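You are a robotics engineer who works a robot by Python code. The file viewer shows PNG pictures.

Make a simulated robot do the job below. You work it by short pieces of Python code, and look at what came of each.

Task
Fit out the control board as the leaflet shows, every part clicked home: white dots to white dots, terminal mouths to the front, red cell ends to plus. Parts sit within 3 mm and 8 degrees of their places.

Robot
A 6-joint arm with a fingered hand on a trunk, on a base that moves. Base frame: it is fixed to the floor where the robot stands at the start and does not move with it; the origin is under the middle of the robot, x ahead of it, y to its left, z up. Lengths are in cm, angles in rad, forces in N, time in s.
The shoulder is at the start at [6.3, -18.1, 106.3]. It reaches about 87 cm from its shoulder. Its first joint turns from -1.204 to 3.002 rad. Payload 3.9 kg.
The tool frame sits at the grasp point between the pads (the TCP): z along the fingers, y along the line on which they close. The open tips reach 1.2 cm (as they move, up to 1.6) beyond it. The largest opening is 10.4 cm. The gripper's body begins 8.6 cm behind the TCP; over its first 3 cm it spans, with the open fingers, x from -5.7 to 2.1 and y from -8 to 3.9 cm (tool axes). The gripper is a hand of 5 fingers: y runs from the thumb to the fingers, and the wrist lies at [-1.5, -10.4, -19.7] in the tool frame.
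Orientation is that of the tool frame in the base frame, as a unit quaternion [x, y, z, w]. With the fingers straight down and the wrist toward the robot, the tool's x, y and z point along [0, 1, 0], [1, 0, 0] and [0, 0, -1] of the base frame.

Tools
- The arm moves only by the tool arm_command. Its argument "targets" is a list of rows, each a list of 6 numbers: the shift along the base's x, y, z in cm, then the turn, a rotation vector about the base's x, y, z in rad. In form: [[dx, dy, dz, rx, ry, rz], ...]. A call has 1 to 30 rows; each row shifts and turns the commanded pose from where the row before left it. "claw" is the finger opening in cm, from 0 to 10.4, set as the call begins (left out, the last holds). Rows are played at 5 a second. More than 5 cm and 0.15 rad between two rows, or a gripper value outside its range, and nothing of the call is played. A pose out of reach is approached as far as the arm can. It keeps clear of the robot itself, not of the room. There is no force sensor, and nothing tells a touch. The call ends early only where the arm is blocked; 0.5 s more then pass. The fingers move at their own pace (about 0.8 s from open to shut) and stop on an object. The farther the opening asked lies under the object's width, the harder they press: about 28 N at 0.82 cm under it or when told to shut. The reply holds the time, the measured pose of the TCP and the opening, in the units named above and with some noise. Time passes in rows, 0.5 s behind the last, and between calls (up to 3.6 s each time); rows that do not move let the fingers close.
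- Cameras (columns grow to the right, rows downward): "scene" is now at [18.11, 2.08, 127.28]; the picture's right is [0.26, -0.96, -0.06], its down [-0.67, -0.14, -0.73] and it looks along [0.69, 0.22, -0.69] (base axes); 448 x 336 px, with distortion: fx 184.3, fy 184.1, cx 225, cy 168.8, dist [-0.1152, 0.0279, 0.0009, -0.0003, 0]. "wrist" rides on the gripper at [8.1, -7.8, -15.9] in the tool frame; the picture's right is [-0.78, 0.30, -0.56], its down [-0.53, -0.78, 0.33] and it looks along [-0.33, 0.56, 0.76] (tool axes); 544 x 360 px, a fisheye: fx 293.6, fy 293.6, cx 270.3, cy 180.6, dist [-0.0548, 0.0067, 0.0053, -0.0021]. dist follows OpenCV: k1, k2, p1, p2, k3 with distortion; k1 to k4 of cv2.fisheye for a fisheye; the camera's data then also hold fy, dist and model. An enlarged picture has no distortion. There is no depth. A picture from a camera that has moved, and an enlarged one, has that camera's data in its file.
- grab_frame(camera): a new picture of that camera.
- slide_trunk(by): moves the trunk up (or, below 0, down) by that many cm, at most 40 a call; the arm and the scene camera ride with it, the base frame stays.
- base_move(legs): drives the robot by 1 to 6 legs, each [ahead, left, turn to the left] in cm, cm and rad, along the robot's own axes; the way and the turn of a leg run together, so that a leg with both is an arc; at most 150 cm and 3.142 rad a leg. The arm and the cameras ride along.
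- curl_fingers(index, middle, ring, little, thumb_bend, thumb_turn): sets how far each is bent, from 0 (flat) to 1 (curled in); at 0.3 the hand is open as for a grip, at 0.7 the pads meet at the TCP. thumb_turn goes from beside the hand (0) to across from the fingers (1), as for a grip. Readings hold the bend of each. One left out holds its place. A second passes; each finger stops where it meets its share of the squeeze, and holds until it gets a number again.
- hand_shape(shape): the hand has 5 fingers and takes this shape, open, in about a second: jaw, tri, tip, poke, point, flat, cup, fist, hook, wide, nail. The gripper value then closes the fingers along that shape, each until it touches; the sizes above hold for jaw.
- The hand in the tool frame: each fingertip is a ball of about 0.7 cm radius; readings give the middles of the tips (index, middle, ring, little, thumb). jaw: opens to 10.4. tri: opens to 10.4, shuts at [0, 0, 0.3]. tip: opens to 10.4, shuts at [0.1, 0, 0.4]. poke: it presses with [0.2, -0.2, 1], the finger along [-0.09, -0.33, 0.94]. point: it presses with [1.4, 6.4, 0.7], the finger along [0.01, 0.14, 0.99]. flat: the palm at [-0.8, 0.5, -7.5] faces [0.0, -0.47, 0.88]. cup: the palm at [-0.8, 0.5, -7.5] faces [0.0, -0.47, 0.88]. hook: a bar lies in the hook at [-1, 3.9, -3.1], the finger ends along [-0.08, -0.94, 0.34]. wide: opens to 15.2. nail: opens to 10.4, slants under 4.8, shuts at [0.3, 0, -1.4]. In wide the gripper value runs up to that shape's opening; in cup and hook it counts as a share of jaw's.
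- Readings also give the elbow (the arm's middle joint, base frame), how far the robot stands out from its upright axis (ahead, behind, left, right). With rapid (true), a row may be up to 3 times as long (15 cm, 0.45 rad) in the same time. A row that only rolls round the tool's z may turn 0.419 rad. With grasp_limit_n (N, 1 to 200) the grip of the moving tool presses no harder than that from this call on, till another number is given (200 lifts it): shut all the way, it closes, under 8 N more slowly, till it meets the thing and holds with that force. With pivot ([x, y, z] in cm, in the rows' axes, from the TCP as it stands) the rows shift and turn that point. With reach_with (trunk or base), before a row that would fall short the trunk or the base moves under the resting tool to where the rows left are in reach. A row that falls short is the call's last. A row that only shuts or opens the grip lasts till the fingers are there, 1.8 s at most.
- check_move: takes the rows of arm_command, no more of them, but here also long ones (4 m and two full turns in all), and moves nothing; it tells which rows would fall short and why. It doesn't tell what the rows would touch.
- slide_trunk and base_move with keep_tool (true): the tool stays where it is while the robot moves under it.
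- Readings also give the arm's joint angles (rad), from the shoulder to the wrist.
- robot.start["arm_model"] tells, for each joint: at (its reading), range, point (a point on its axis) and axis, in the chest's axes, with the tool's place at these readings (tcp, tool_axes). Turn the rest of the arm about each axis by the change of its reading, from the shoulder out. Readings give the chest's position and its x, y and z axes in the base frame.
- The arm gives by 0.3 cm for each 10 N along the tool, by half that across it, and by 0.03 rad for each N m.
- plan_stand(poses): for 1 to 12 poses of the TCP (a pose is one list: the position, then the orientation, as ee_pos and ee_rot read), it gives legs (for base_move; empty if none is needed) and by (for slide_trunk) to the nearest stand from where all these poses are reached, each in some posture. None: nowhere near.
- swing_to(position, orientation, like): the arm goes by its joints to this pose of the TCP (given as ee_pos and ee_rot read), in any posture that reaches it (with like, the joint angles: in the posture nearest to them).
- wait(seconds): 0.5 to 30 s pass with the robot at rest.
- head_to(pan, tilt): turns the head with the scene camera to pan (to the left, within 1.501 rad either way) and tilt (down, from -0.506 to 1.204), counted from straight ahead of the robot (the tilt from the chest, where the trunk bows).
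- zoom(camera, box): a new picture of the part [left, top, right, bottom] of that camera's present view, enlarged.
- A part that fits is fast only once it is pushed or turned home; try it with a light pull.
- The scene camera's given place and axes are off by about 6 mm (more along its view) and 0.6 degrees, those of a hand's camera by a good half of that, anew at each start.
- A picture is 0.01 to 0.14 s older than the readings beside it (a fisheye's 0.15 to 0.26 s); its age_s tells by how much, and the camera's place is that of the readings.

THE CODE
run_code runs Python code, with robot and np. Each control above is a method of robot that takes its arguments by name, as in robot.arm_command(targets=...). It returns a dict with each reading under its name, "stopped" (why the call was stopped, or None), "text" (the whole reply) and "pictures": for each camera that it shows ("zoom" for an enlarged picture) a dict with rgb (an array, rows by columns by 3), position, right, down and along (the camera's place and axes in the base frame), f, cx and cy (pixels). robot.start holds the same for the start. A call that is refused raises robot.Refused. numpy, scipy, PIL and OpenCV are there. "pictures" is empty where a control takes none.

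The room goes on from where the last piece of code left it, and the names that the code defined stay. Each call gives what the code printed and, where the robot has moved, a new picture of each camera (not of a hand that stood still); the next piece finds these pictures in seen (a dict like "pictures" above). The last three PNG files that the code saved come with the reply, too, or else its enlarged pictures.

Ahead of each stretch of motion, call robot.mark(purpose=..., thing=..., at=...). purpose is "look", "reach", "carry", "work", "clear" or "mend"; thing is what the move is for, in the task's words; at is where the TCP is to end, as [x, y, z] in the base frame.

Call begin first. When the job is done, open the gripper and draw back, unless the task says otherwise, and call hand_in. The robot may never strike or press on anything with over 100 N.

Request:
begin()

```text
The code runs in /workdir/runs/start0.
time_s: 0.0
ee_pos: [38.69, -22.67, 93.67]
ee_rot: [0.706, 0.708, 0.003, -0.001]
width: 10.34
shape: jaw
bend: [0.3, 0.3, 0.3, 0.3, 0.3, 0.97]
fingertips: [[0.58, 5.87, 0.3], [-1.11, 5.9, 0.38], [-2.81, 5.97, -0.01], [-4.22, 5.71, -1.91], [-0.03, -5.9, 0.2]]
joint angles: [0.864, 0.942, 0.0, 2.398, -2.018, 2.026, -2.416]
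elbow: [20.49, -44.74, 92.85]
trunk travel left (down, up): [-17.9, 27.9]
robot x, y, heading: [-0.04, 0.04, -0.0]
stands out: [46.2, 28.4, 28.4, 53.3]
chest position: [2.59, -0.31, 106.98]
chest axes: [[0.9792, 0.0006, -0.2029], [0.0, 1.0, 0.0032], [0.2029, -0.0031, 0.9792]]
head pan, tilt: [0.265, 0.56]
at 0 s; pictures: scene, wrist
```

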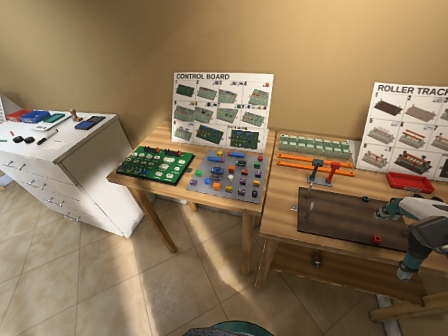

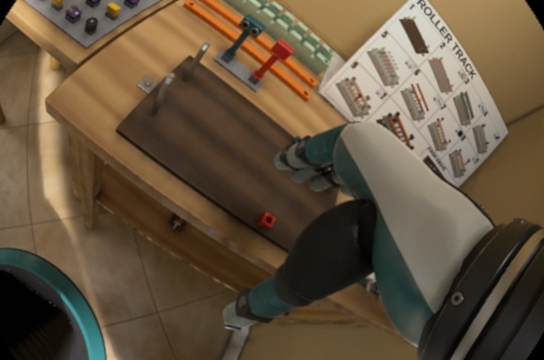

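```python
import numpy as np
from PIL import Image
print(robot.start.keys())
print(robot.start['arm_model'])
def save(p,name):
    Image.fromarray(np.asarray(p['rgb']).astype(np.uint8)).save(name)
r=robot.zoom(camera='scene',box=[165,65,280,155]); p=r['pictures']['zoom']; save(p,'leaf.png'); print({k:v for k,v in p.items() if k!='rgb'},p['rgb'].shape)
r=robot.zoom(camera='scene',box=[110,135,200,195]); p=r['pictures']['zoom']; save(p,'board.png')
r=robot.zoom(camera='scene',box=[180,140,275,210]); p=r['pictures']['zoom']; save(p,'parts.png')
print(r['text'])
```

```text
dict_keys(['stopped', 'text', 'time_s', 'ee_pos', 'ee_rot', 'width', 'shape', 'bend', 'fingertips', 'joint angles', 'elbow', 'trunk travel left (down, up)', 'robot x, y, heading', 'stands out', 'chest position', 'chest axes', 'head pan, tilt', 'pictures', 'arm_model'])
{'at': [0.86359, 0.94178, 0.0, 2.39878, -2.01778, 2.02633, -2.41536], 'range': [[-1.15192, 2.96706], [-0.40143, 2.56563], [0.0, 0.0], [0.03491, 2.51327], [-2.86234, 2.86234], [-2.00713, 2.00713], [-3.00197, 3.00197]], 'point': [[3.79, -10.82, 0.11], [3.78, -17.79, 0.13], [8.22, -25.84, -3.63], [20.53, -44.6, -10.14], [23.91, -40.43, -1.53], [23.46, -23.5, 11.74], [27.61, -23.5, 8.12]], 'axis': [[-0.0006, -1.0, 0.0031], [-0.6484, -0.0019, -0.7613], [0.0, 0.0, 0.0], [-0.6159, -0.5864, 0.5261], [0.109, 0.598, 0.7941], [-0.4373, 0.7462, -0.5019], [0.7537, -0.0004, -0.6572]], 'slides': [False, False, False, False, False, False, False], 'tcp': [37.75, -22.01, -5.41], 'tool_axes': [[-0.0012, 1.0, -0.0019], [0.9785, 0.0015, 0.2064], [0.2064, -0.0016, -0.9785]]}
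{'position': array([ 18.11,   2.08, 127.28]), 'right': array([ 0.257 , -0.9648, -0.0563]), 'down': array([-0.6741, -0.1372, -0.7258]), 'along': array([ 0.6925,  0.2245, -0.6856]), 'f': 642.5, 'cx': 233.2, 'cy': 381.0, 'age_s': 0.053} (333, 448, 3)
4.65 times; it has an f, cx and cy of its own
at 0 s; pictures: leaf.png, board.png, parts.png
```

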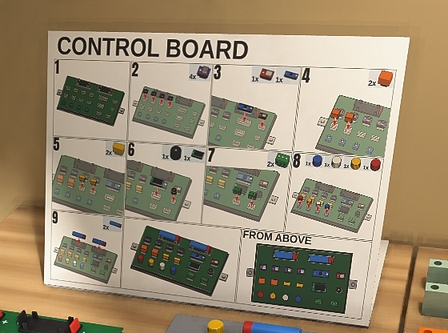

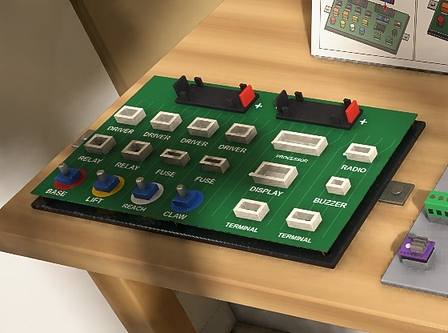

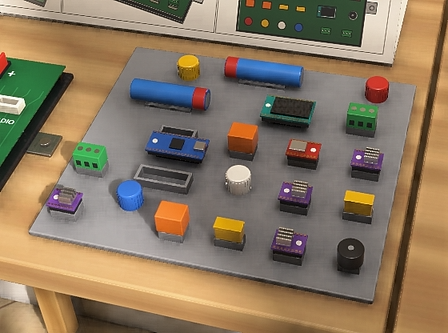

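```python
import cv2
def zoomsave(box,name,cam='scene',up=2):
    r=robot.zoom(camera=cam,box=box); p=r['pictures']['zoom']
    im=np.asarray(p['rgb']).astype(np.uint8)
    Image.fromarray(im).resize((im.shape[1]*up,im.shape[0]*up),Image.LANCZOS).save(name)
    return p
zoomsave([170,78,226,120],'a.png');zoomsave([218,78,274,120],'b.png');zoomsave([168,112,270,155],'c.png')
```

```text
at 0 s; pictures: a.png, b.png, c.png
```

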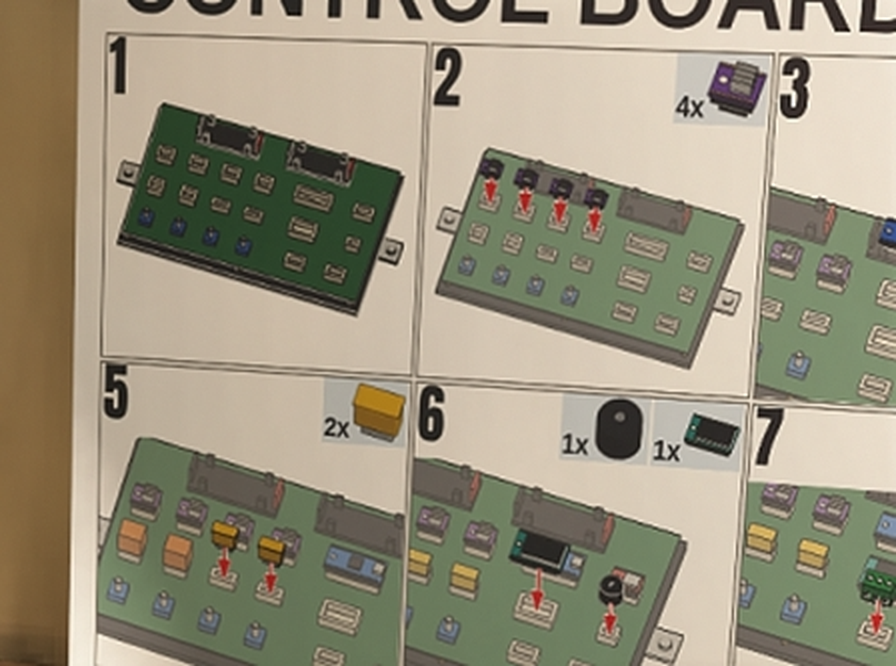

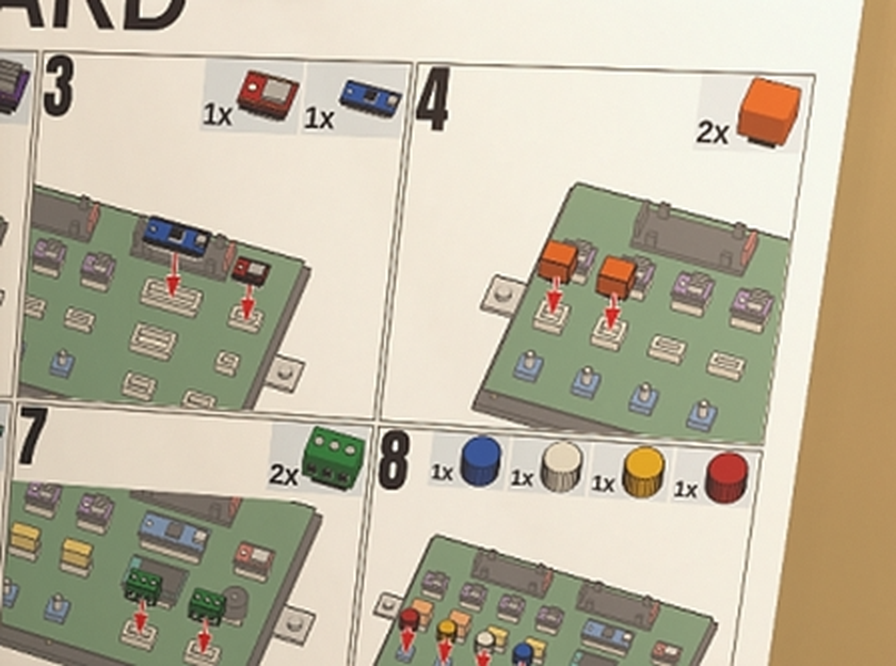

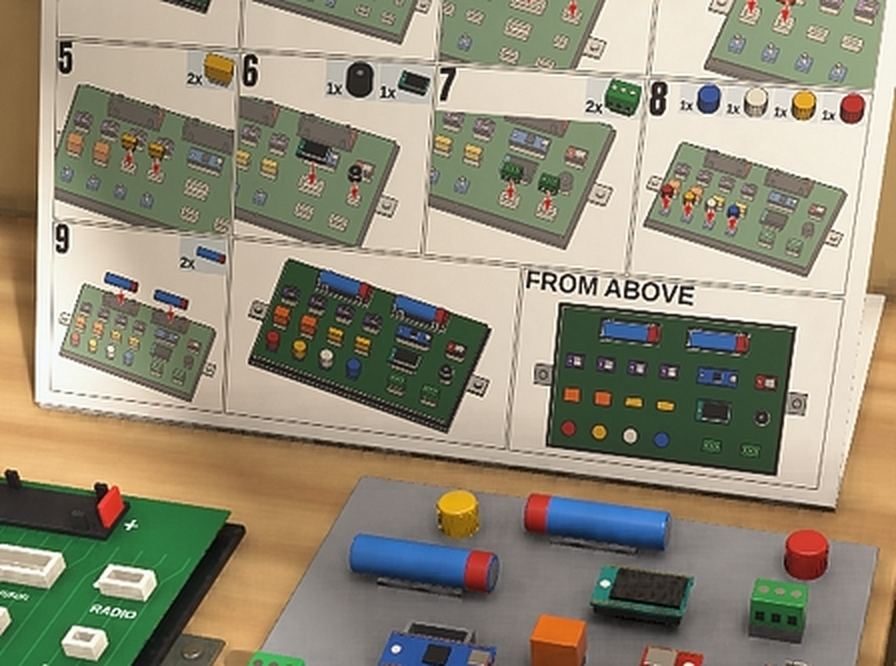

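```python
from scipy.spatial.transform import Rotation as Rot
S=robot.start['pictures']
for k,v in S.items(): print(k,{a:b for a,b in v.items() if a!='rgb'})
def ray(p,u,v):
    if p.get('dist') is not None and len(p['dist']):
        K=np.array([[p['f'],0,p['cx']],[0,p.get('fy',p['f']),p['cy']],[0,0,1.]])
        pt=np.array([[[u,v]]],float)
        if 'fish' in str(p.get('model','')):
            x,y=cv2.fisheye.undistortPoints(pt,K,np.array(p['dist'],float))[0,0]
        else:
            x,y=cv2.undistortPointsIter(pt,K,np.array(p['dist'],float),None,None,(3,100,1e-9))[0,0]
    else:
        x=(u-p['cx'])/p['f']; y=(v-p['cy'])/p['f']
    d=x*np.array(p['right'])+y*np.array(p['down'])+np.array(p['along'])
    return np.array(p['position'],float),d/np.linalg.norm(d)
def onz(p,u,v,z):
    o,d=ray(p,u,v); return o+d*(z-o[2])/d[2]
def tri(rs):
    A=np.zeros((3,3));b=np.zeros(3)
    for o,d in rs:
        M=np.eye(3)-np.outer(d,d);A+=M;b+=M@o
    x=np.linalg.solve(A,b)
    return x,[float(np.linalg.norm(np.cross(x-o,d))) for o,d in rs]
print(tri([ray(S['scene'],377,239),ray(S['wrist'],267,219)]))
print(tri([ray(S['scene'],294,209),ray(S['wrist'],146,85)]))
print(tri([ray(S['scene'],254,194),ray(S['wrist'],91,26)]))
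for z in (70,75):
  for n,(u,v) in dict(bFL=(116,172),bFR=(175,185),bBR=(194,154),bBL=(139,146),mFL=(186,189),mFR=(260,203),mBR=(269,156),mBL=(209,149),tFL=(107,177),tFR=(262,214),leafL=(171,141),leafR=(265,152)).items():
    print(z,n,onz(S['scene'],u,v,z).round(1))
```

```text
scene {'position': array([ 18.11,   2.08, 127.28]), 'right': array([ 0.257 , -0.9648, -0.0563]), 'down': array([-0.6741, -0.1372, -0.7258]), 'along': array([ 0.6925,  0.2245, -0.6856]), 'f': 184.3, 'cx': 225.0, 'cy': 168.8, 'fy': 184.1, 'dist': array([-0.1152,  0.0279,  0.0009, -0.0003,  0.    ]), 'model': 'radial', 'age_s': 0.053}
wrist {'position': array([ 30.61, -14.63, 109.69]), 'right': array([ 0.2947, -0.779 ,  0.5536]), 'down': array([-0.7763, -0.5329, -0.3366]), 'along': array([ 0.5573, -0.3306, -0.7617]), 'f': 293.6, 'cx': 270.3, 'cy': 180.6, 'fy': 293.6, 'dist': array([-0.0548,  0.0067,  0.0053, -0.0021]), 'model': 'fisheye', 'age_s': 0.233}
(array([ 44.24565829, -26.47560525,  85.14458694]), [0.01394035623352104, 0.013940356233529643])
(array([52.24478246, -7.21816732, 81.42748425]), [0.2700552569065636, 0.27005525690655874])
(array([54.7989214 ,  5.08740644, 82.09943955]), [0.2034591275958706, 0.20345912759587612])
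70 bFL [63.2 72.5 70. ]
70 bFR [62.  39.2 70. ]
70 bBR [83.4 39.  70. ]
70 bBL [84.4 73.4 70. ]
70 mFL [60.9 33.6 70. ]
70 mFR [60.5  3.1 70. ]
70 mBR [88.9  2.3 70. ]
70 mBL [88.7 32.8 70. ]
70 tFL [59.2 74.8 70. ]
70 tFR [55.8  1.7 70. ]
70 leafL [92.  56.7 70. ]
70 leafR [91.7  4.5 70. ]
75 bFL [59.2 66.3 75. ]
75 bFR [58.1 36.  75. ]
75 bBR [77.7 35.8 75. ]
75 bBL [78.6 67.1 75. ]
75 mFL [57.2 30.9 75. ]
75 mFR [56.8  3.  75. ]
75 mBR [82.8  2.2 75. ]
75 mBL [82.6 30.1 75. ]
75 tFL [55.6 68.5 75. ]
75 tFR [52.5  1.8 75. ]
75 leafL [85.5 51.9 75. ]
75 leafR [85.3  4.3 75. ]
at 0 s; pictures: none, as the robot has not moved
```

```python
import pickle,os
V0={}
for n,b in dict(bL=[112,138,168,180],bR=[148,144,204,186],mA=[184,144,240,186],mB=[218,144,274,186],mC=[182,166,238,208],mD=[214,166,270,208],top=[226,124,268,155],fin=[190,120,232,152]).items():
    V0[n]=robot.zoom(camera='scene',box=b)['pictures']['zoom']
pickle.dump(V0,open('V0.pkl','wb'))
def show(p,name,up=2):
    im=np.asarray(p['rgb']).astype(np.uint8)
    Image.fromarray(im).resize((int(im.shape[1]*up),int(im.shape[0]*up)),Image.LANCZOS).save(name)
def montage(ps,name,cols=2,up=1.5):
    ims=[np.asarray(p['rgb'] if isinstance(p,dict) else p).astype(np.uint8) for p in ps]
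    h=max(i.shape[0] for i in ims);w=max(i.shape[1] for i in ims)
    rows=(len(ims)+cols-1)//cols
    M=np.zeros((rows*h,cols*w,3),np.uint8)
    for k,i in enumerate(ims): M[(k//cols)*h:(k//cols)*h+i.shape[0],(k%cols)*w:(k%cols)*w+i.shape[1]]=i
    Image.fromarray(M).resize((int(M.shape[1]*up),int(M.shape[0]*up)),Image.LANCZOS).save(name)
montage([V0[k] for k in ('mA','mB','mC','mD')],'a.png')
montage([V0[k] for k in ('bL','bR','top','fin')],'b.png')
print(V0['mA']['f'])
```

```text
1448.7
at 0 s; pictures: a.png, b.png
```

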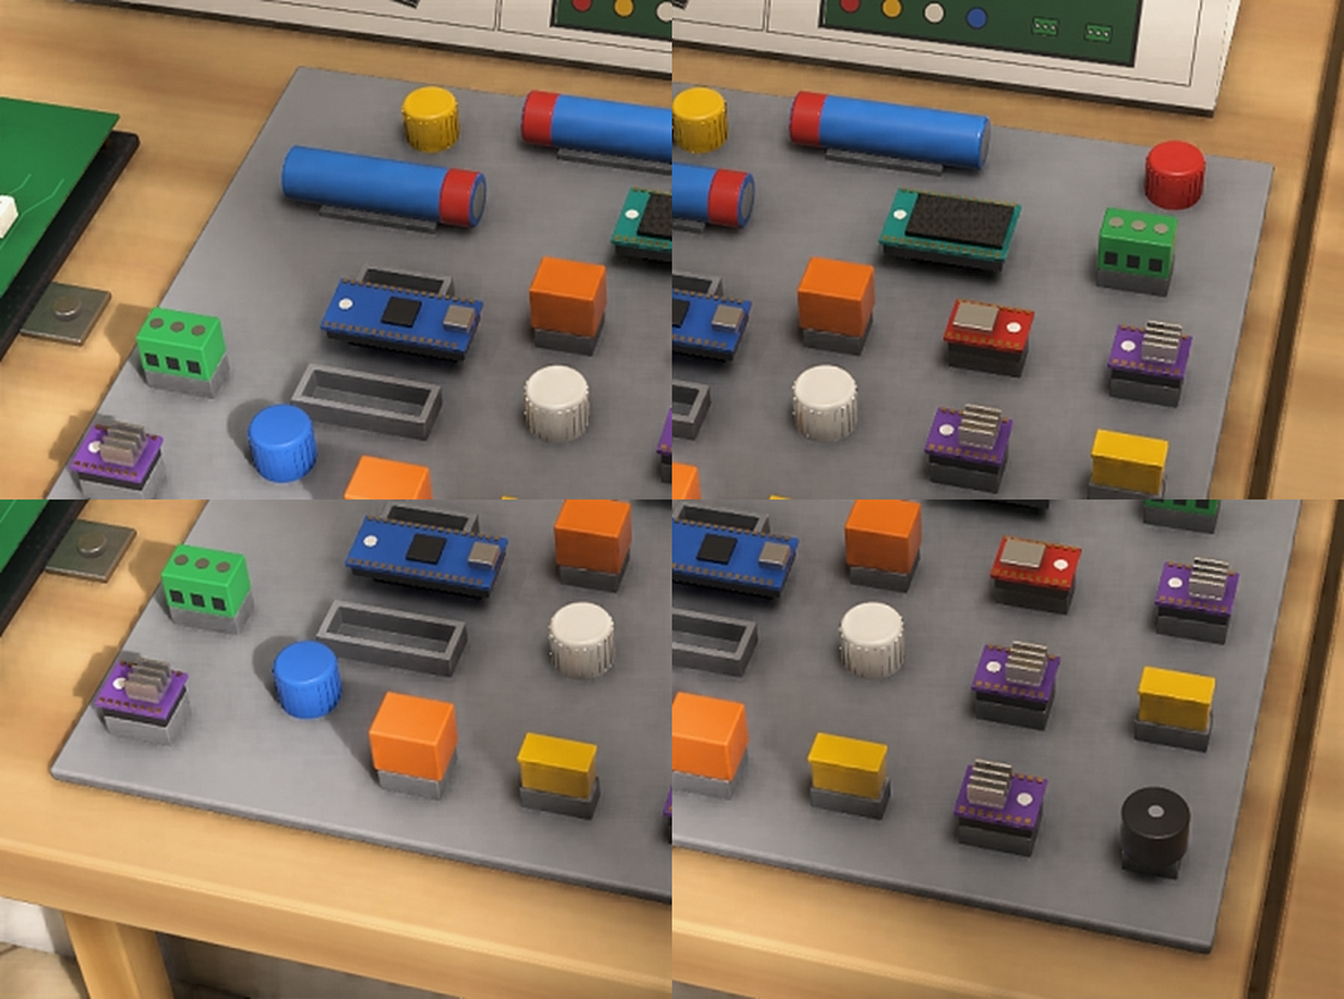

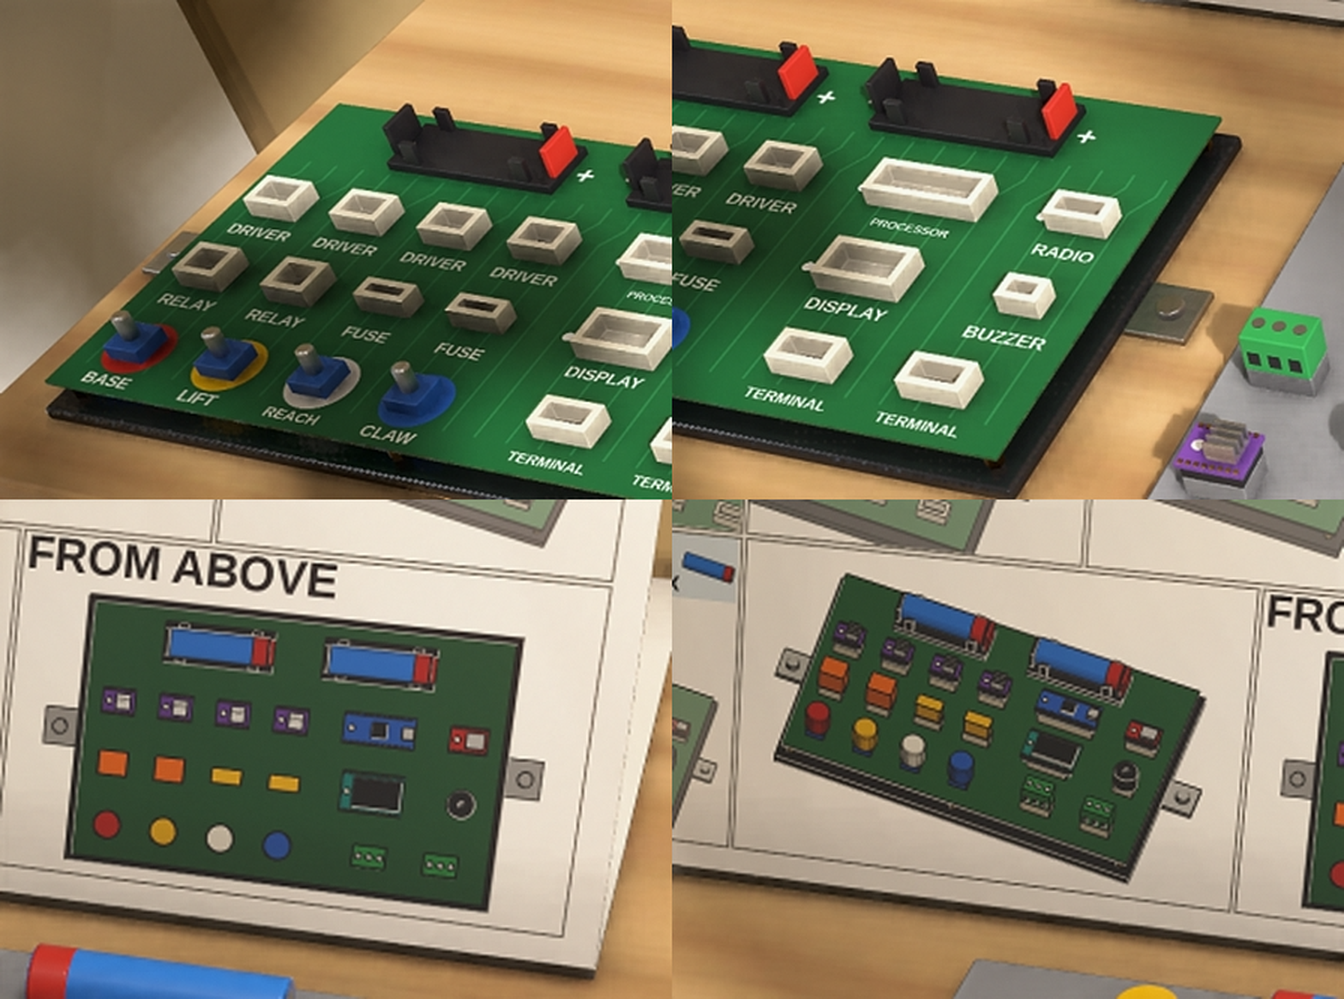

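```python
from scipy.optimize import least_squares
AM=robot.start['arm_model']
J=[0,1,3,4,5,6]
q0=np.array(AM['at']); PT=np.array(AM['point']); AX=np.array(AM['axis']); RG=np.array(AM['range'])
for i in J: AX[i]/=np.linalg.norm(AX[i])
TCP0=np.array(AM['tcp']); TA0=Rot.from_matrix(np.array(AM['tool_axes']).T).as_matrix()
def rod(a,t):
    K=np.array([[0,-a[2],a[1]],[a[2],0,-a[0]],[-a[1],a[0],0]]); return np.eye(3)+np.sin(t)*K+(1-np.cos(t))*K@K
def fk(q,full=False):
    R=np.eye(3);t=np.zeros(3);pts=[];axs=[]
    for i in J:
        pts.append(R@PT[i]+t);axs.append(R@AX[i])
        Ri=rod(AX[i],q[i]-q0[i]); ti=PT[i]-Ri@PT[i]
        t=R@ti+t;R=R@Ri
    if full: return R@TCP0+t,R@TA0,np.array(pts),np.array(axs)
    return R@TCP0+t,R@TA0
CH0=np.array(robot.start['chest position']); CA0=np.array(robot.start['chest axes']).T
print(CH0+CA0@fk(q0)[0], CA0@fk(q0)[1])
RDOWN=np.array([[0,1,0],[1,0,0],[0,0,-1.]]).T
def Ryaw(deg,tiltx=0,tilty=0):
    # yaw about base z; tiltx about tool x, tilty about tool y (deg)
    return Rot.from_euler('z',deg,degrees=True).as_matrix()@RDOWN@Rot.from_euler('XY',[tiltx,tilty],degrees=True).as_matrix()
def ik(p,R,ch,ca,qi,it=60):
    pc=ca.T@(np.array(p,float)-ch);Rc=ca.T@R;q=qi.copy()
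    for _ in range(it):
        x,Rx,pts,axs=fk(q,True)
        e=np.r_[pc-x,20*Rot.from_matrix(Rc@Rx.T).as_rotvec()]
        if np.linalg.norm(e)<0.01: return q,True
        Jm=np.vstack([np.cross(axs,x-pts).T,20*axs.T])
        dq=np.linalg.solve(Jm.T@Jm+1.0*np.eye(6),Jm.T@e)
        dq*=min(1,0.3/np.abs(dq).max())
        q[J]=np.clip(q[J]+dq,RG[J,0],RG[J,1])
    return q,np.linalg.norm(e)<0.05
def yawrange(p,ch,ca):
    q,ok=ik(p,Ryaw(0),ch,ca,q0,200)
    if not ok: 
        return None
    out=[]
    for s in(-1,1):
        qq=q.copy();a=0
        while abs(a)<300:
            q2,ok=ik(p,Ryaw(a+s*10),ch,ca,qq)
            if not ok:break
            a+=s*10;qq=q2
        out.append((a,qq[J].round(1).tolist()))
    return q[J].round(2).tolist(),out
for bx,by in((0,40),(10,40),(10,55),(18,45)):
  for dz in(0,15):
    print('base',bx,by,dz)
    for p in((56,10,84),(75,16,84),(65,55,84),(56,35,84)):
        print('  ',p,yawrange(p,CH0+[bx,by,dz],CA0))
```

```text
[ 38.457111 -22.280579  93.952621] [[-0.00152739  0.99999298  0.00357032]
 [ 1.00000269  0.00148039  0.00155141]
 [ 0.00158885  0.00357277 -0.999998  ]]
base 0 40 0
   (56, 10, 84) ([0.74, 0.72, 1.79, -2.42, 1.62, -3.0], [(-20, [0.8, 0.6, 1.9, -2.7, 1.8, -2.7]), (0, [0.7, 0.7, 1.8, -2.4, 1.6, -3.0])])
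   (75, 16, 84) None
   (65, 55, 84) None
   (56, 35, 84) None
base 0 40 15
   (56, 10, 84) None
   (75, 16, 84) None
   (65, 55, 84) None
   (56, 35, 84) None
base 10 40 0
   (56, 10, 84) ([0.42, 1.18, 2.1, -2.11, 1.39, -2.65], [(-30, [0.6, 0.9, 2.2, -2.5, 1.9, -2.3]), (10, [0.4, 1.2, 2.0, -2.0, 1.3, -2.8])])
   (75, 16, 84) None
   (65, 55, 84) None
   (56, 35, 84) None
base 10 40 15
   (56, 10, 84) ([0.14, 0.94, 1.98, -2.4, 1.13, -2.78], [(-30, [0.2, 0.7, 2.1, -2.8, 1.5, -2.3]), (0, [0.1, 0.9, 2.0, -2.4, 1.1, -2.8])])
   (75, 16, 84) None
   (65, 55, 84) None
   (56, 35, 84) None
base 10 55 0
   (56, 10, 84) None
   (75, 16, 84) None
   (65, 55, 84) None
   (56, 35, 84) ([0.6, 0.6, 2.26, -2.52, 1.9, -2.75], [(0, [0.6, 0.6, 2.3, -2.5, 1.9, -2.7]), (10, [0.6, 0.7, 2.2, -2.4, 1.8, -2.9])])
base 10 55 15
   (56, 10, 84) None
   (75, 16, 84) None
   (65, 55, 84) None
   (56, 35, 84) ([0.22, 0.5, 2.13, -2.74, 1.45, -2.88], [(0, [0.2, 0.5, 2.1, -2.7, 1.4, -2.9]), (0, [0.2, 0.5, 2.1, -2.7, 1.4, -2.9])])
base 18 45 0
   (56, 10, 84) None
   (75, 16, 84) None
   (65, 55, 84) None
   (56, 35, 84) None
base 18 45 15
   (56, 10, 84) None
   (75, 16, 84) None
   (65, 55, 84) None
   (56, 35, 84) None
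at 0 s; pictures: none, as the robot has not moved
```

```python
rng=np.random.default_rng(0)
def allik(p,R,ch,ca,n=25):
    sols=[]
    for _ in range(n):
        qi=rng.uniform(RG[:,0],RG[:,1])
        q,ok=ik(p,R,ch,ca,qi,80)
        if ok and not any(np.abs(q-s).max()<0.1 for s in sols): sols.append(q)
    return sols
def sweep(p,q,ch,ca,y0=0):
    out=[]
    for s in(-1,1):
        qq=q.copy();a=y0
        while abs(a-y0)<400:
            q2,ok=ik(p,Ryaw(a+s*10),ch,ca,qq)
            if not ok or np.abs(q2-qq).max()>0.9:break
            a+=s*10;qq=q2
        out.append(a)
    return out
import time
t=time.time()
for bx,by,dz in((10,45,0),(10,45,15),(18,45,0),(18,45,15)):
    print('base',bx,by,dz)
    for p in((56,10,84),(75,16,84),(65,55,84),(56,35,84)):
        ch=CH0+[bx,by,dz]
        print('  ',p,[(s[J].round(1).tolist(),sweep(p,s,ch,CA0)) for s in allik(p,Ryaw(0),ch,CA0,14)])
print(time.time()-t)
```

```text
base 10 45 0
   (56, 10, 84) []
   (75, 16, 84) [([1.0, 0.2, 1.6, 0.2, -1.7, 0.0], [-100, 90])]
   (65, 55, 84) []
   (56, 35, 84) []
base 10 45 15
   (56, 10, 84) [([0.0, 0.7, 2.1, 0.5, -1.2, 0.4], [-100, 100]), ([-0.7, 1.9, 2.0, -0.0, -0.5, 2.0], [-60, 10]), ([0.1, 1.1, 1.9, -2.2, 0.9, -2.8], [-40, 0])]
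   (75, 16, 84) [([0.7, 0.2, 1.4, 0.2, -1.3, -0.0], [-110, 80])]
   (65, 55, 84) []
   (56, 35, 84) []
base 18 45 0
   (56, 10, 84) []
   (75, 16, 84) [([0.8, 0.3, 2.0, 0.3, -1.9, 0.1], [-80, 70]), ([-0.5, 2.4, 2.0, 0.6, -0.3, 1.9], [-10, 20])]
   (65, 55, 84) []
   (56, 35, 84) []
base 18 45 15
   (56, 10, 84) []
   (75, 16, 84) [([-0.9, 2.6, 1.7, -0.4, -0.3, 3.0], [0, 0]), ([0.5, 0.2, 1.8, 0.2, -1.4, 0.0], [-110, 90])]
   (65, 55, 84) []
   (56, 35, 84) []
3.4730026721954346
at 0 s; pictures: none, as the robot has not moved
```

```python
qm=np.array([0.5,0.5,0,1.8,0.2,-1.4,0.0])
for dz in (5,15,25):
    print('dz',dz,' cols y=',list(range(10,-71,-10)))
    for x in range(30,81,10):
        row=[]
        for y in range(10,-71,-10):
            ch=CH0+[0,0,dz]
            q,ok=ik((x,y,84),Ryaw(0),ch,CA0,qm,150)
            row.append('%11s'%(('%d..%d'%tuple(sweep((x,y,84),q,ch,CA0))) if ok else '-'))
        print(x,''.join(row))
```

```text
dz 5  cols y= [10, 0, -10, -20, -30, -40, -50, -60, -70]
30           -          -          -          -          -          -          -          -          -
40           -          -          -     -10..0          -          -          -          -          -
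50           -          -          -    -30..70    -80..80    -70..80          -   -150..50    -110..0
60           -          -          -    -90..80   -100..80   -110..90   -120..50   -100..10          -
70           -          -    -80..80    -90..70    -90..60    -90..40     -70..0          -          -
80           -          -          -     -20..0          -          -          -          -          -
dz 15  cols y= [10, 0, -10, -20, -30, -40, -50, -60, -70]
30           -          -          -          -          -          -          -          -          -
40           -          -          -    -10..90   -90..110          -          -          -    -10..20
50           -          -          -   -100..90   -100..90   -100..90   -130..90   -140..40          -
60           -          -     0..130  -140..120  -140..100   -130..70   -110..40     -90..0          -
70           -          -    -70..70    -80..60    -80..50    -70..20          -          -          -
80           -          -          -          -          -          -          -          -          -
dz 25  cols y= [10, 0, -10, -20, -30, -40, -50, -60, -70]
30           -          -          -   -20..110  -120..120          -          -          -    -40..20
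40           -          -          -   -40..100  -120..110  -120..110  -140..110   -160..50    -120..0
50           -          -          -  -130..110  -130..110  -170..110   -140..60   -120..20          -
60           -          -   -40..100  -110..100   -110..80   -110..50    -90..20          -          -
70           -    -20..40    -40..50    -60..40    -60..20       0..0          -          -          -
80           -          -          -          -          -          -          -          -          -
at 0 s; pictures: none, as the robot has not moved
```

```python
for z in (80,81):
  for n,(u,v) in dict(bFL=(116,172),bFR=(175,185),bBR=(194,154),bBL=(139,146),mFL=(186,189),mFR=(260,203),mBR=(269,156),mBL=(209,149),tFL=(107,177),tFR=(262,214),leafL=(171,141),leafR=(265,152)).items():
    print(z,n,onz(S['scene'],u,v,z).round(1),end='; ')
  print()
def chest(bx,by,h,dz,pitch=None):
    pitch=0.204*(1-dz/27.9) if pitch is None else pitch
    Rz=Rot.from_euler('z',h,degrees=True).as_matrix()
    return np.array([bx,by,0])+Rz@(CH0+[0,0,dz]),Rz@Rot.from_euler('y',pitch).as_matrix()
TG=[((54,55,84),0),((63,55,84),0),((68,50,84),0),((54,34,84),0),((68,38,84),0),((54,6,84),0),((54,25,84),0),((72,6,83),0),((72,21,83),0),
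    ((54,55,92),0),((54,6,92),0),((72,6,92),0),((63,55,92),0),
    ((55,10,84),-90),((63,10,84),-90),((63,44,84),90),((63,33,84),90)]
def margin(q): 
    m=np.minimum(q[J]-RG[J,0],RG[J,1]-q[J]); m[2]=min(RG[3,1]-q[3],q[3]-0.6); return m.min()
def score(bx,by,h,dz):
    ch,ca=chest(bx,by,h,dz);ms=[]
    for p,y in TG:
        q,ok=ik(p,Ryaw(y*0.5),ch,ca,qm,40);q,ok=ik(p,Ryaw(y),ch,ca,q,60)
        ms.append(margin(q) if ok else -1)
    return np.array(ms)
res=[]
t=time.time()
for bx in (6,12,18):
  for by in (30,38,46,54):
    for h in (20,35,50,65):
      for dz in (10,18,26):
        m=score(bx,by,h,dz);res.append((np.minimum(m,0.25).sum(),m.min(),bx,by,h,dz,m.round(1)))
res.sort(key=lambda r:-r[0])
for r in res[:12]:print(np.round(r[:2],2),r[2:6],r[6])
print(time.time()-t)
```

```text
80 bFL [55.3 60.2 80. ]; 80 bFR [54.3 32.7 80. ]; 80 bBR [72.  32.6 80. ]; 80 bBL [72.8 60.9 80. ]; 80 mFL [53.5 28.1 80. ]; 80 mFR [53.1  2.9 80. ]; 80 mBR [76.6  2.2 80. ]; 80 mBL [76.4 27.4 80. ]; 80 tFL [52.  62.1 80. ]; 80 tFR [49.2  1.8 80. ]; 80 leafL [79.1 47.2 80. ]; 80 leafR [78.8  4.  80. ]; 
81 bFL [54.5 59.  81. ]; 81 bFR [53.5 32.1 81. ]; 81 bBR [70.8 31.9 81. ]; 81 bBL [71.7 59.7 81. ]; 81 mFL [52.7 27.5 81. ]; 81 mFR [52.3  2.9 81. ]; 81 mBR [75.3  2.2 81. ]; 81 mBL [75.2 26.9 81. ]; 81 tFL [51.3 60.9 81. ]; 81 tFR [48.6  1.8 81. ]; 81 leafL [77.8 46.2 81. ]; 81 leafR [77.5  4.  81. ]; 
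[ 0.01 -1.  ] (6, 54, 20, 26) [ 0.   0.2  0.4  0.5  0.7 -1.   0.5  0.2  0.7 -1.  -1.   0.6  0.1  0.4
  0.5  0.5  0.5]
[-1.25 -1.  ] (6, 46, 35, 26) [ 0.1  0.3  0.5  0.4  0.8 -1.   0.1  0.6  0.8  0.  -1.  -1.   0.3 -1.
  0.4  0.7  0.9]
[-1.25 -1.  ] (6, 30, 50, 26) [ 0.1  0.3  0.5  0.5  0.8 -1.   0.4 -1.   0.6  0.1 -1.  -1.   0.3  0.1
  0.3  0.8  0.8]
[-2.27 -1.  ] (6, 54, 20, 18) [-1.   0.1  0.4  0.2  0.7 -1.  -1.   0.6  0.9 -1.  -1.   0.6  0.1  0.4
  0.3  0.4  0.5]
[-2.28 -1.  ] (6, 46, 20, 26) [-1.   0.   0.2  0.5  0.5 -1.   0.5  0.5  0.8 -1.  -1.   0.8 -1.   0.2
  0.3  0.5  0.5]
[-2.34 -1.  ] (6, 38, 35, 26) [-1.   0.2  0.3  0.5  0.6 -1.   0.4  0.7  0.9 -1.  -1.  -1.   0.1  0.2
  0.2  0.6  0.8]
[-2.36 -1.  ] (6, 38, 20, 26) [-1.  -1.   0.1  0.2  0.3  0.4  0.5  0.7  0.7 -1.  -1.   0.9 -1.   0.2
  0.3  0.4  0.5]
[-2.87 -1.  ] (6, 30, 35, 26) [-1.   0.1  0.2  0.2  0.4 -1.   0.5  0.8  0.9 -1.  -1.  -1.   0.   0.
  0.1  0.6  0.7]
[-3.29 -1.  ] (6, 54, 35, 26) [ 0.3  0.5  0.7  0.2  0.8 -1.  -1.   0.2  0.7  0.3 -1.  -1.   0.5 -1.
  0.6  0.9 -1. ]
[-3.42 -1.  ] (12, 46, 20, 26) [-1.  -1.   0.1  0.4  0.4 -1.   0.4  0.8  0.9 -1.  -1.   0.5 -1.   0.2
  0.3  0.4  0.6]
[-3.55 -1.  ] (6, 30, 20, 26) [-1.  -1.  -1.  -1.   0.1  0.5  0.2  0.8  0.5 -1.   0.3  0.8 -1.   0.2
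  0.2  0.3  0.5]
[-3.64 -1.  ] (12, 38, 35, 26) [-1.   0.   0.2  0.3  0.5 -1.   0.3  0.3  0.8 -1.  -1.  -1.  -1.   0.2
  0.2  0.6  0.6]
34.01659631729126
at 0 s; pictures: none, as the robot has not moved
```

```python
from scipy.spatial.transform import Slerp
def ikpath(p,R,ch,ca,qi,n=6):
    x,Rx=fk(qi); x=ch+ca@x; Rx=ca@Rx
    rv=Rot.from_matrix(R@Rx.T).as_rotvec(); q=qi
    for s in np.linspace(0,1,n+1)[1:]:
        q,ok=ik(x+(np.array(p)-x)*s,Rot.from_rotvec(rv*s).as_matrix()@Rx,ch,ca,q,6 if s<1 else 40)
    return q,ok
ch,ca=chest(0,0,0,22); qn,ok=ik((55,-30,84),Ryaw(-10),ch,ca,qm,200);print(qn,ok)
def score(bx,by,h,dz,ret=False):
    ch,ca=chest(bx,by,h,dz);ms=[];qs=[]
    for p,y in TG:
        q,ok=ikpath(p,Ryaw(y),ch,ca,qn)
        ms.append(margin(q) if ok else -1);qs.append(q[J])
    return (np.array(ms),np.array(qs)) if ret else np.array(ms)
res=[]
t=time.time()
for bx in (0,5,10):
  for by in (34,42,50,58):
    for h in (15,30,45,60):
      for dz in (16,25):
        m=score(bx,by,h,dz);res.append((np.minimum(m,0.35).sum(),m.min(),bx,by,h,dz,m.round(1)))
res.sort(key=lambda r:-r[0])
for r in res[:12]:print(np.round(r[:2],2),r[2:6],r[6].tolist())
print(time.time()-t)
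print(score(*res[0][2:6],True)[1].round(2))
```

```text
[ 0.2046478   0.16612525  0.          1.69566835  0.04880308 -1.22316393
  0.20054027] True
[ 2.58 -1.  ] (0, 50, 30, 25) [0.2, 0.4, 0.5, 0.5, 0.8, -1.0, 0.4, -0.0, 0.6, 0.2, -1.0, 0.5, 0.4, 0.4, 0.5, 0.6, 0.6]
[ 1.45 -1.  ] (0, 34, 45, 25) [0.2, 0.4, 0.5, 0.5, 0.8, -1.0, 0.5, 0.6, 0.8, 0.2, -1.0, -1.0, 0.4, 0.3, 0.3, 0.7, 0.9]
[ 1.19 -1.  ] (0, 42, 30, 25) [0.1, 0.2, 0.4, 0.6, 0.6, -1.0, 0.5, 0.4, 0.7, -1.0, -1.0, 0.7, 0.2, 0.2, 0.3, 0.6, 0.6]
[ 1.13 -1.  ] (5, 58, 15, 25) [0.0, 0.2, 0.4, 0.5, 0.7, 0.4, 0.6, -1.0, 0.5, -1.0, -1.0, 0.3, 0.1, 0.4, 0.4, 0.4, 0.4]
[ 0.69 -1.  ] (5, 34, 45, 25) [0.1, 0.3, 0.5, 0.4, 0.8, -1.0, 0.4, 0.1, 0.7, 0.0, -1.0, -1.0, 0.3, 0.1, 0.3, 0.8, 0.8]
[ 0.39 -1.  ] (0, 58, 15, 25) [0.1, 0.2, 0.4, 0.7, 0.7, 0.7, 0.7, -1.0, 0.1, 0.1, -1.0, -1.0, 0.2, 0.5, 0.0, 0.4, 0.1]
[ 0.27 -1.  ] (0, 58, 15, 16) [0.1, 0.2, 0.4, 0.4, 0.7, -1.0, 0.5, -1.0, 0.5, 0.0, -1.0, -0.1, 0.2, 0.3, 0.4, 0.2, 0.2]
[-0.04 -1.  ] (5, 50, 15, 25) [-1.0, 0.0, 0.2, 0.5, 0.5, 0.4, 0.5, 0.3, 0.7, -1.0, -1.0, 0.6, -1.0, 0.3, 0.4, 0.4, 0.4]
[-0.11 -1.  ] (10, 58, 15, 25) [-1.0, 0.1, 0.3, 0.4, 0.7, -1.0, 0.4, 0.3, 0.8, -1.0, -1.0, 0.6, 0.0, 0.4, 0.5, 0.4, 0.5]
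[-0.12 -1.  ] (5, 50, 30, 25) [0.1, 0.3, 0.5, 0.4, 0.8, -1.0, -1.0, 0.5, 0.8, 0.0, -1.0, -1.0, 0.3, 0.5, 0.4, 0.6, 0.8]
[-0.29 -1.  ] (0, 50, 15, 25) [-1.0, 0.1, 0.2, 0.5, 0.5, 0.8, 0.7, -1.0, 0.4, -1.0, -1.0, 0.3, 0.0, 0.4, 0.3, 0.4, 0.4]
[-0.4 -1. ] (0, 34, 30, 25) [-1.0, 0.1, 0.3, 0.4, 0.5, -1.0, 0.6, 0.6, 0.7, -1.0, -1.0, 0.9, 0.1, 0.1, 0.2, 0.6, 0.6]
15.972830533981323
[[ 0.03 -0.17  1.74 -0.49 -1.18  0.53]
 [ 0.26 -0.02  1.47 -0.35 -1.15  0.58]
 [ 0.32  0.14  1.36 -0.18 -1.11  0.56]
 [-0.4   0.59  1.97  0.05 -1.04  0.9 ]
 [ 0.14  0.44  1.49  0.11 -1.06  0.57]
 [-1.01  1.29  1.29  0.01  0.01  1.74]
 [-0.76  1.07  1.89  0.05 -0.68  1.42]
 [ 0.39  0.92  0.57  1.14 -0.67 -0.4 ]
 [ 0.12  0.77  1.18  0.57 -0.77  0.36]
 [ 0.1  -0.21  1.94 -0.5  -1.42  0.4 ]
 [-0.94  1.36  1.01 -0.39  0.42  2.2 ]
 [-0.04  1.18  1.07  1.21 -0.69  0.07]
 [ 0.31 -0.02  1.67 -0.33 -1.39  0.49]
 [-0.33  0.93  1.58  0.39 -1.59  2.19]
 [ 0.12  0.75  1.14  0.15 -1.54  1.88]
 [ 0.34  0.56  1.32  1.13 -1.43 -1.19]
 [ 0.25  0.79  1.22  1.4  -1.39 -1.36]]
at 0 s; pictures: none, as the robot has not moved
```

```python
pp=dict(drvA=(194,181),kblue=(207,181),relay1=(216,185),fuse1=(228,188),drvB=(241,190),buzzer=(254,193),term1=(199,172),proc=(217,170),kwhite=(230,177),drvC=(242,180),fuse2=(256,182),relay2=(231,168),radio=(244,171),drvD=(257,173),cell1=(216,160),disp=(241,163),term2=(256,164),kyel=(220,154),cell2=(236,155),kred=(260,158))
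P0={k:onz(S['scene'],*v,82.5) for k,v in pp.items()}
print({k:v[:2].round(1).tolist() for k,v in P0.items()})
TG=[((55,55,84),0),((63,55,84),0),((68,52,84),0),((55,34,84),0),((68,38,84),0),((55,55,90),0)]
TG+=[(tuple(P0[k]),0) for k in('fuse2','drvD','term2','kred','drvA','fuse1','cell2')]+[(tuple(P0['fuse2']+[0,0,6]),0),(tuple(P0['buzzer']),0)]
TG+=[(tuple(P0['drvB']),-90),(tuple(P0['radio']),-90),((63,44,84),90),((63,33,84),90)]
def margin(q): 
    m=np.minimum(q[J]-RG[J,0],RG[J,1]-q[J]); m[2]=min(RG[3,1]-q[3],(q[3]-0.6)*0.7); return min(m.min(),(-q[5]-0.15))
res=[]
t=time.time()
for bx in (-4,1,6):
  for by in (36,42,48,54,60):
    for h in (5,15,25,35):
      for dz in (8,14,20):
        m=score(bx,by,h,dz);res.append((np.minimum(m,0.3).sum(),m.min(),bx,by,h,dz,m.round(1)))
res.sort(key=lambda r:-r[0])
for r in res[:12]:print(np.round(r[:2],2),r[2:6],r[6].tolist())
print(time.time()-t)
print(score(*res[0][2:6],True)[1].round(2))
```

```text
{'drvA': [55.5, 25.5], 'kblue': [56.4, 21.1], 'relay1': [55.3, 17.6], 'fuse1': [54.9, 13.5], 'drvB': [55.0, 9.3], 'buzzer': [54.6, 5.1], 'term1': [59.9, 25.3], 'proc': [62.2, 19.4], 'kwhite': [59.8, 14.0], 'drvC': [59.2, 9.8], 'fuse2': [59.3, 5.2], 'relay2': [64.2, 14.8], 'radio': [63.6, 10.0], 'drvD': [63.5, 5.4], 'cell1': [67.3, 21.3], 'disp': [67.5, 11.8], 'term2': [68.0, 6.4], 'kyel': [71.1, 20.8], 'cell2': [71.6, 14.6], 'kred': [71.6, 5.4]}
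[ 2.82 -1.  ] (-4, 54, 15, 14) [0.0, 0.2, 0.3, 0.6, 0.5, 0.0, 0.5, 0.3, 0.1, -1.0, 0.6, 0.6, 0.1, 0.6, 0.2, 0.2, 0.1, 0.3, 0.2]
[ 2.46 -1.  ] (1, 48, 15, 20) [-1.0, 0.0, 0.1, 0.5, 0.4, -1.0, 0.6, 0.6, 0.4, 0.2, 0.6, 0.7, 0.4, 0.4, 0.3, 0.2, 0.3, 0.3, 0.3]
[ 2.08 -1.  ] (-4, 42, 25, 20) [0.0, 0.2, 0.3, 0.6, 0.5, 0.0, 0.4, 0.5, 0.4, 0.2, 0.6, 0.6, 0.3, -1.0, -1.0, 0.2, 0.3, 0.3, 0.4]
[ 2.02 -1.  ] (1, 60, 15, 20) [0.2, 0.3, 0.4, 0.5, 0.6, 0.1, 0.4, 0.2, -1.0, -1.0, 0.7, 0.2, 0.1, 0.4, 0.2, 0.4, 0.1, 0.3, 0.3]
[ 2.01 -1.  ] (-4, 48, 15, 14) [-1.0, 0.1, 0.2, 0.5, 0.5, -1.0, 0.6, 0.5, 0.3, -0.1, 0.6, 0.7, 0.3, 0.7, 0.4, 0.1, 0.2, 0.3, 0.2]
[ 1.6 -1. ] (-4, 42, 15, 20) [-1.0, 0.0, 0.1, 0.3, 0.3, -1.0, 0.6, 0.5, 0.3, -0.0, 0.6, 0.8, 0.2, 0.7, 0.7, 0.2, 0.1, 0.1, 0.2]
[ 1.37 -1.  ] (1, 42, 15, 20) [-1.0, -1.0, 0.1, 0.3, 0.3, -1.0, 0.7, 0.6, 0.5, 0.3, 0.6, 0.6, 0.4, 0.7, 0.6, 0.2, 0.3, 0.4, 0.3]
[ 1.17 -1.  ] (6, 54, 5, 20) [-1.0, -1.0, 0.0, 0.4, 0.3, -1.0, 0.6, 0.5, 0.4, 0.1, 0.5, 0.7, 0.4, 0.7, 0.5, 0.3, 0.3, 0.2, 0.2]
[ 1.15 -1.  ] (-4, 42, 15, 14) [-1.0, -1.0, 0.1, 0.3, 0.3, -1.0, 0.7, 0.6, 0.4, 0.2, 0.6, 0.6, 0.3, 0.8, 0.7, 0.1, 0.2, 0.3, 0.3]
[ 1.15 -1.  ] (-4, 36, 25, 20) [-1.0, 0.1, 0.1, 0.4, 0.4, -1.0, 0.6, 0.6, 0.5, 0.3, 0.7, 0.6, 0.4, -1.0, 0.5, 0.1, 0.3, 0.3, 0.4]
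[ 0.83 -1.  ] (-4, 36, 15, 14) [-1.0, -1.0, 0.0, 0.1, 0.2, -1.0, 0.8, 0.6, 0.5, 0.3, 0.4, 0.6, 0.4, 0.7, 0.6, 0.1, 0.2, 0.2, 0.3]
[ 0.63 -1.  ] (-4, 60, 15, 14) [0.2, 0.3, 0.4, 0.6, 0.5, 0.2, 0.3, 0.0, -1.0, -1.0, 0.7, 0.3, -1.0, 0.4, 0.4, 0.4, -0.1, 0.2, 0.0]
27.668185234069824
[[ 0.42 -0.36  1.71 -0.5  -1.39  0.19]
 [ 0.63 -0.22  1.4  -0.39 -1.32  0.29]
 [ 0.76 -0.11  1.21 -0.27 -1.25  0.3 ]
 [ 0.22  0.39  1.96  0.19 -1.45  0.38]
 [ 0.66  0.2   1.37  0.05 -1.3   0.21]
 [ 0.52 -0.39  1.79 -0.53 -1.55  0.13]
 [ 0.17  1.06  1.32  1.03 -0.87  0.05]
 [ 0.5   0.9   1.07  0.9  -0.99 -0.15]
 [ 0.85  0.76  0.69  0.74 -0.99 -0.36]
 [ 1.2   0.69  0.21  0.64 -0.85 -0.6 ]
 [ 0.08  0.73  1.89  0.46 -1.21  0.5 ]
 [-0.24  1.24  1.73  0.81 -0.72  0.64]
 [ 0.89  0.61  0.76  0.54 -1.   -0.2 ]
 [ 0.08  1.25  1.44  1.15 -0.87  0.17]
 [-0.5   1.52  1.53  1.17 -0.35  0.53]
 [ 0.43  0.63  1.35 -0.06 -1.77  1.58]
 [ 0.86  0.48  0.74 -0.3  -1.51  1.5 ]
 [ 0.89  0.29  1.08  0.87 -1.75 -1.29]
 [ 0.93  0.48  0.92  0.99 -1.77 -1.45]]
at 0 s; pictures: none, as the robot has not moved
```

```python
robot.mark(purpose='reach',thing='first driver on the parts mat',at=[55.5,25.5,84])
def rd(r):
    print({k:(np.round(v,3).tolist() if not isinstance(v,str) and v is not None else v) for k,v in r.items() if k not in('pictures','text','arm_model')})
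r=robot.slide_trunk(by=19); print(r['text'])
```

```text
time_s: 2.8
ee_pos: [37.65, -22.75, 115.42]
ee_rot: [0.704, 0.709, 0.028, 0.022]
width: 10.34
shape: jaw
bend: [0.3, 0.3, 0.3, 0.3, 0.3, 0.97]
fingertips: [[0.58, 5.87, 0.3], [-1.11, 5.9, 0.38], [-2.81, 5.97, -0.01], [-4.22, 5.71, -1.91], [-0.03, -5.9, 0.2]]
joint angles: [0.733, 0.852, 0.0, 2.325, -2.135, 2.028, -2.527]
elbow: [18.1, -43.01, 112.17]
trunk travel left (down, up): [-36.9, 8.9]
robot x, y, heading: [-0.04, 0.04, -0.0]
stands out: [44.9, 28.4, 28.4, 51.4]
chest position: [-2.24, -0.34, 126.32]
chest axes: [[0.9997, 0.0001, -0.0234], [0.0, 1.0, 0.0032], [0.0234, -0.0032, 0.9997]]
head pan, tilt: [0.265, 0.56]
the hand was carried 1.0 cm aside
at 3 s; pictures: scene, wrist
```

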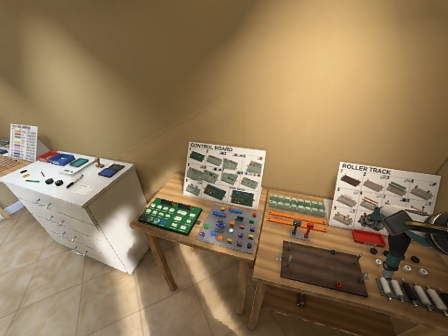

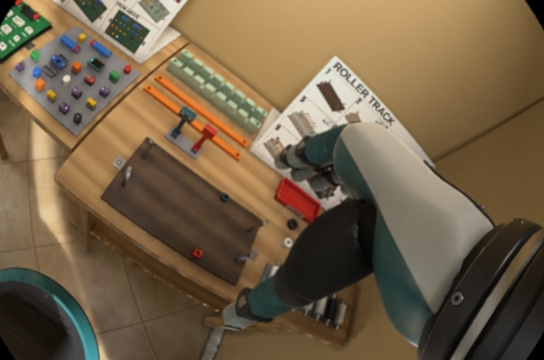

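```python
R1=r
V1={}
for n,b in dict(b=[136,192,204,240],m=[192,202,260,256]).items():
    V1[n]=robot.zoom(camera='scene',box=b)['pictures']['zoom']
V1['w']=robot.zoom(camera='wrist',box=[0,15,150,140])['pictures']['zoom']
show(V1['b'],'a.png');show(V1['m'],'b.png');show(V1['w'],'c.png')
CH1=np.array(r['chest position']);CA1=np.array(r['chest axes']).T
print(CH1+CA1@fk(np.array(r['joint angles']))[0], r['ee_pos'])
```

```text
[ 37.4407741  -22.35803216 115.5393605 ] [37.65, -22.75, 115.42]
at 3 s; pictures: a.png, b.png, c.png
```

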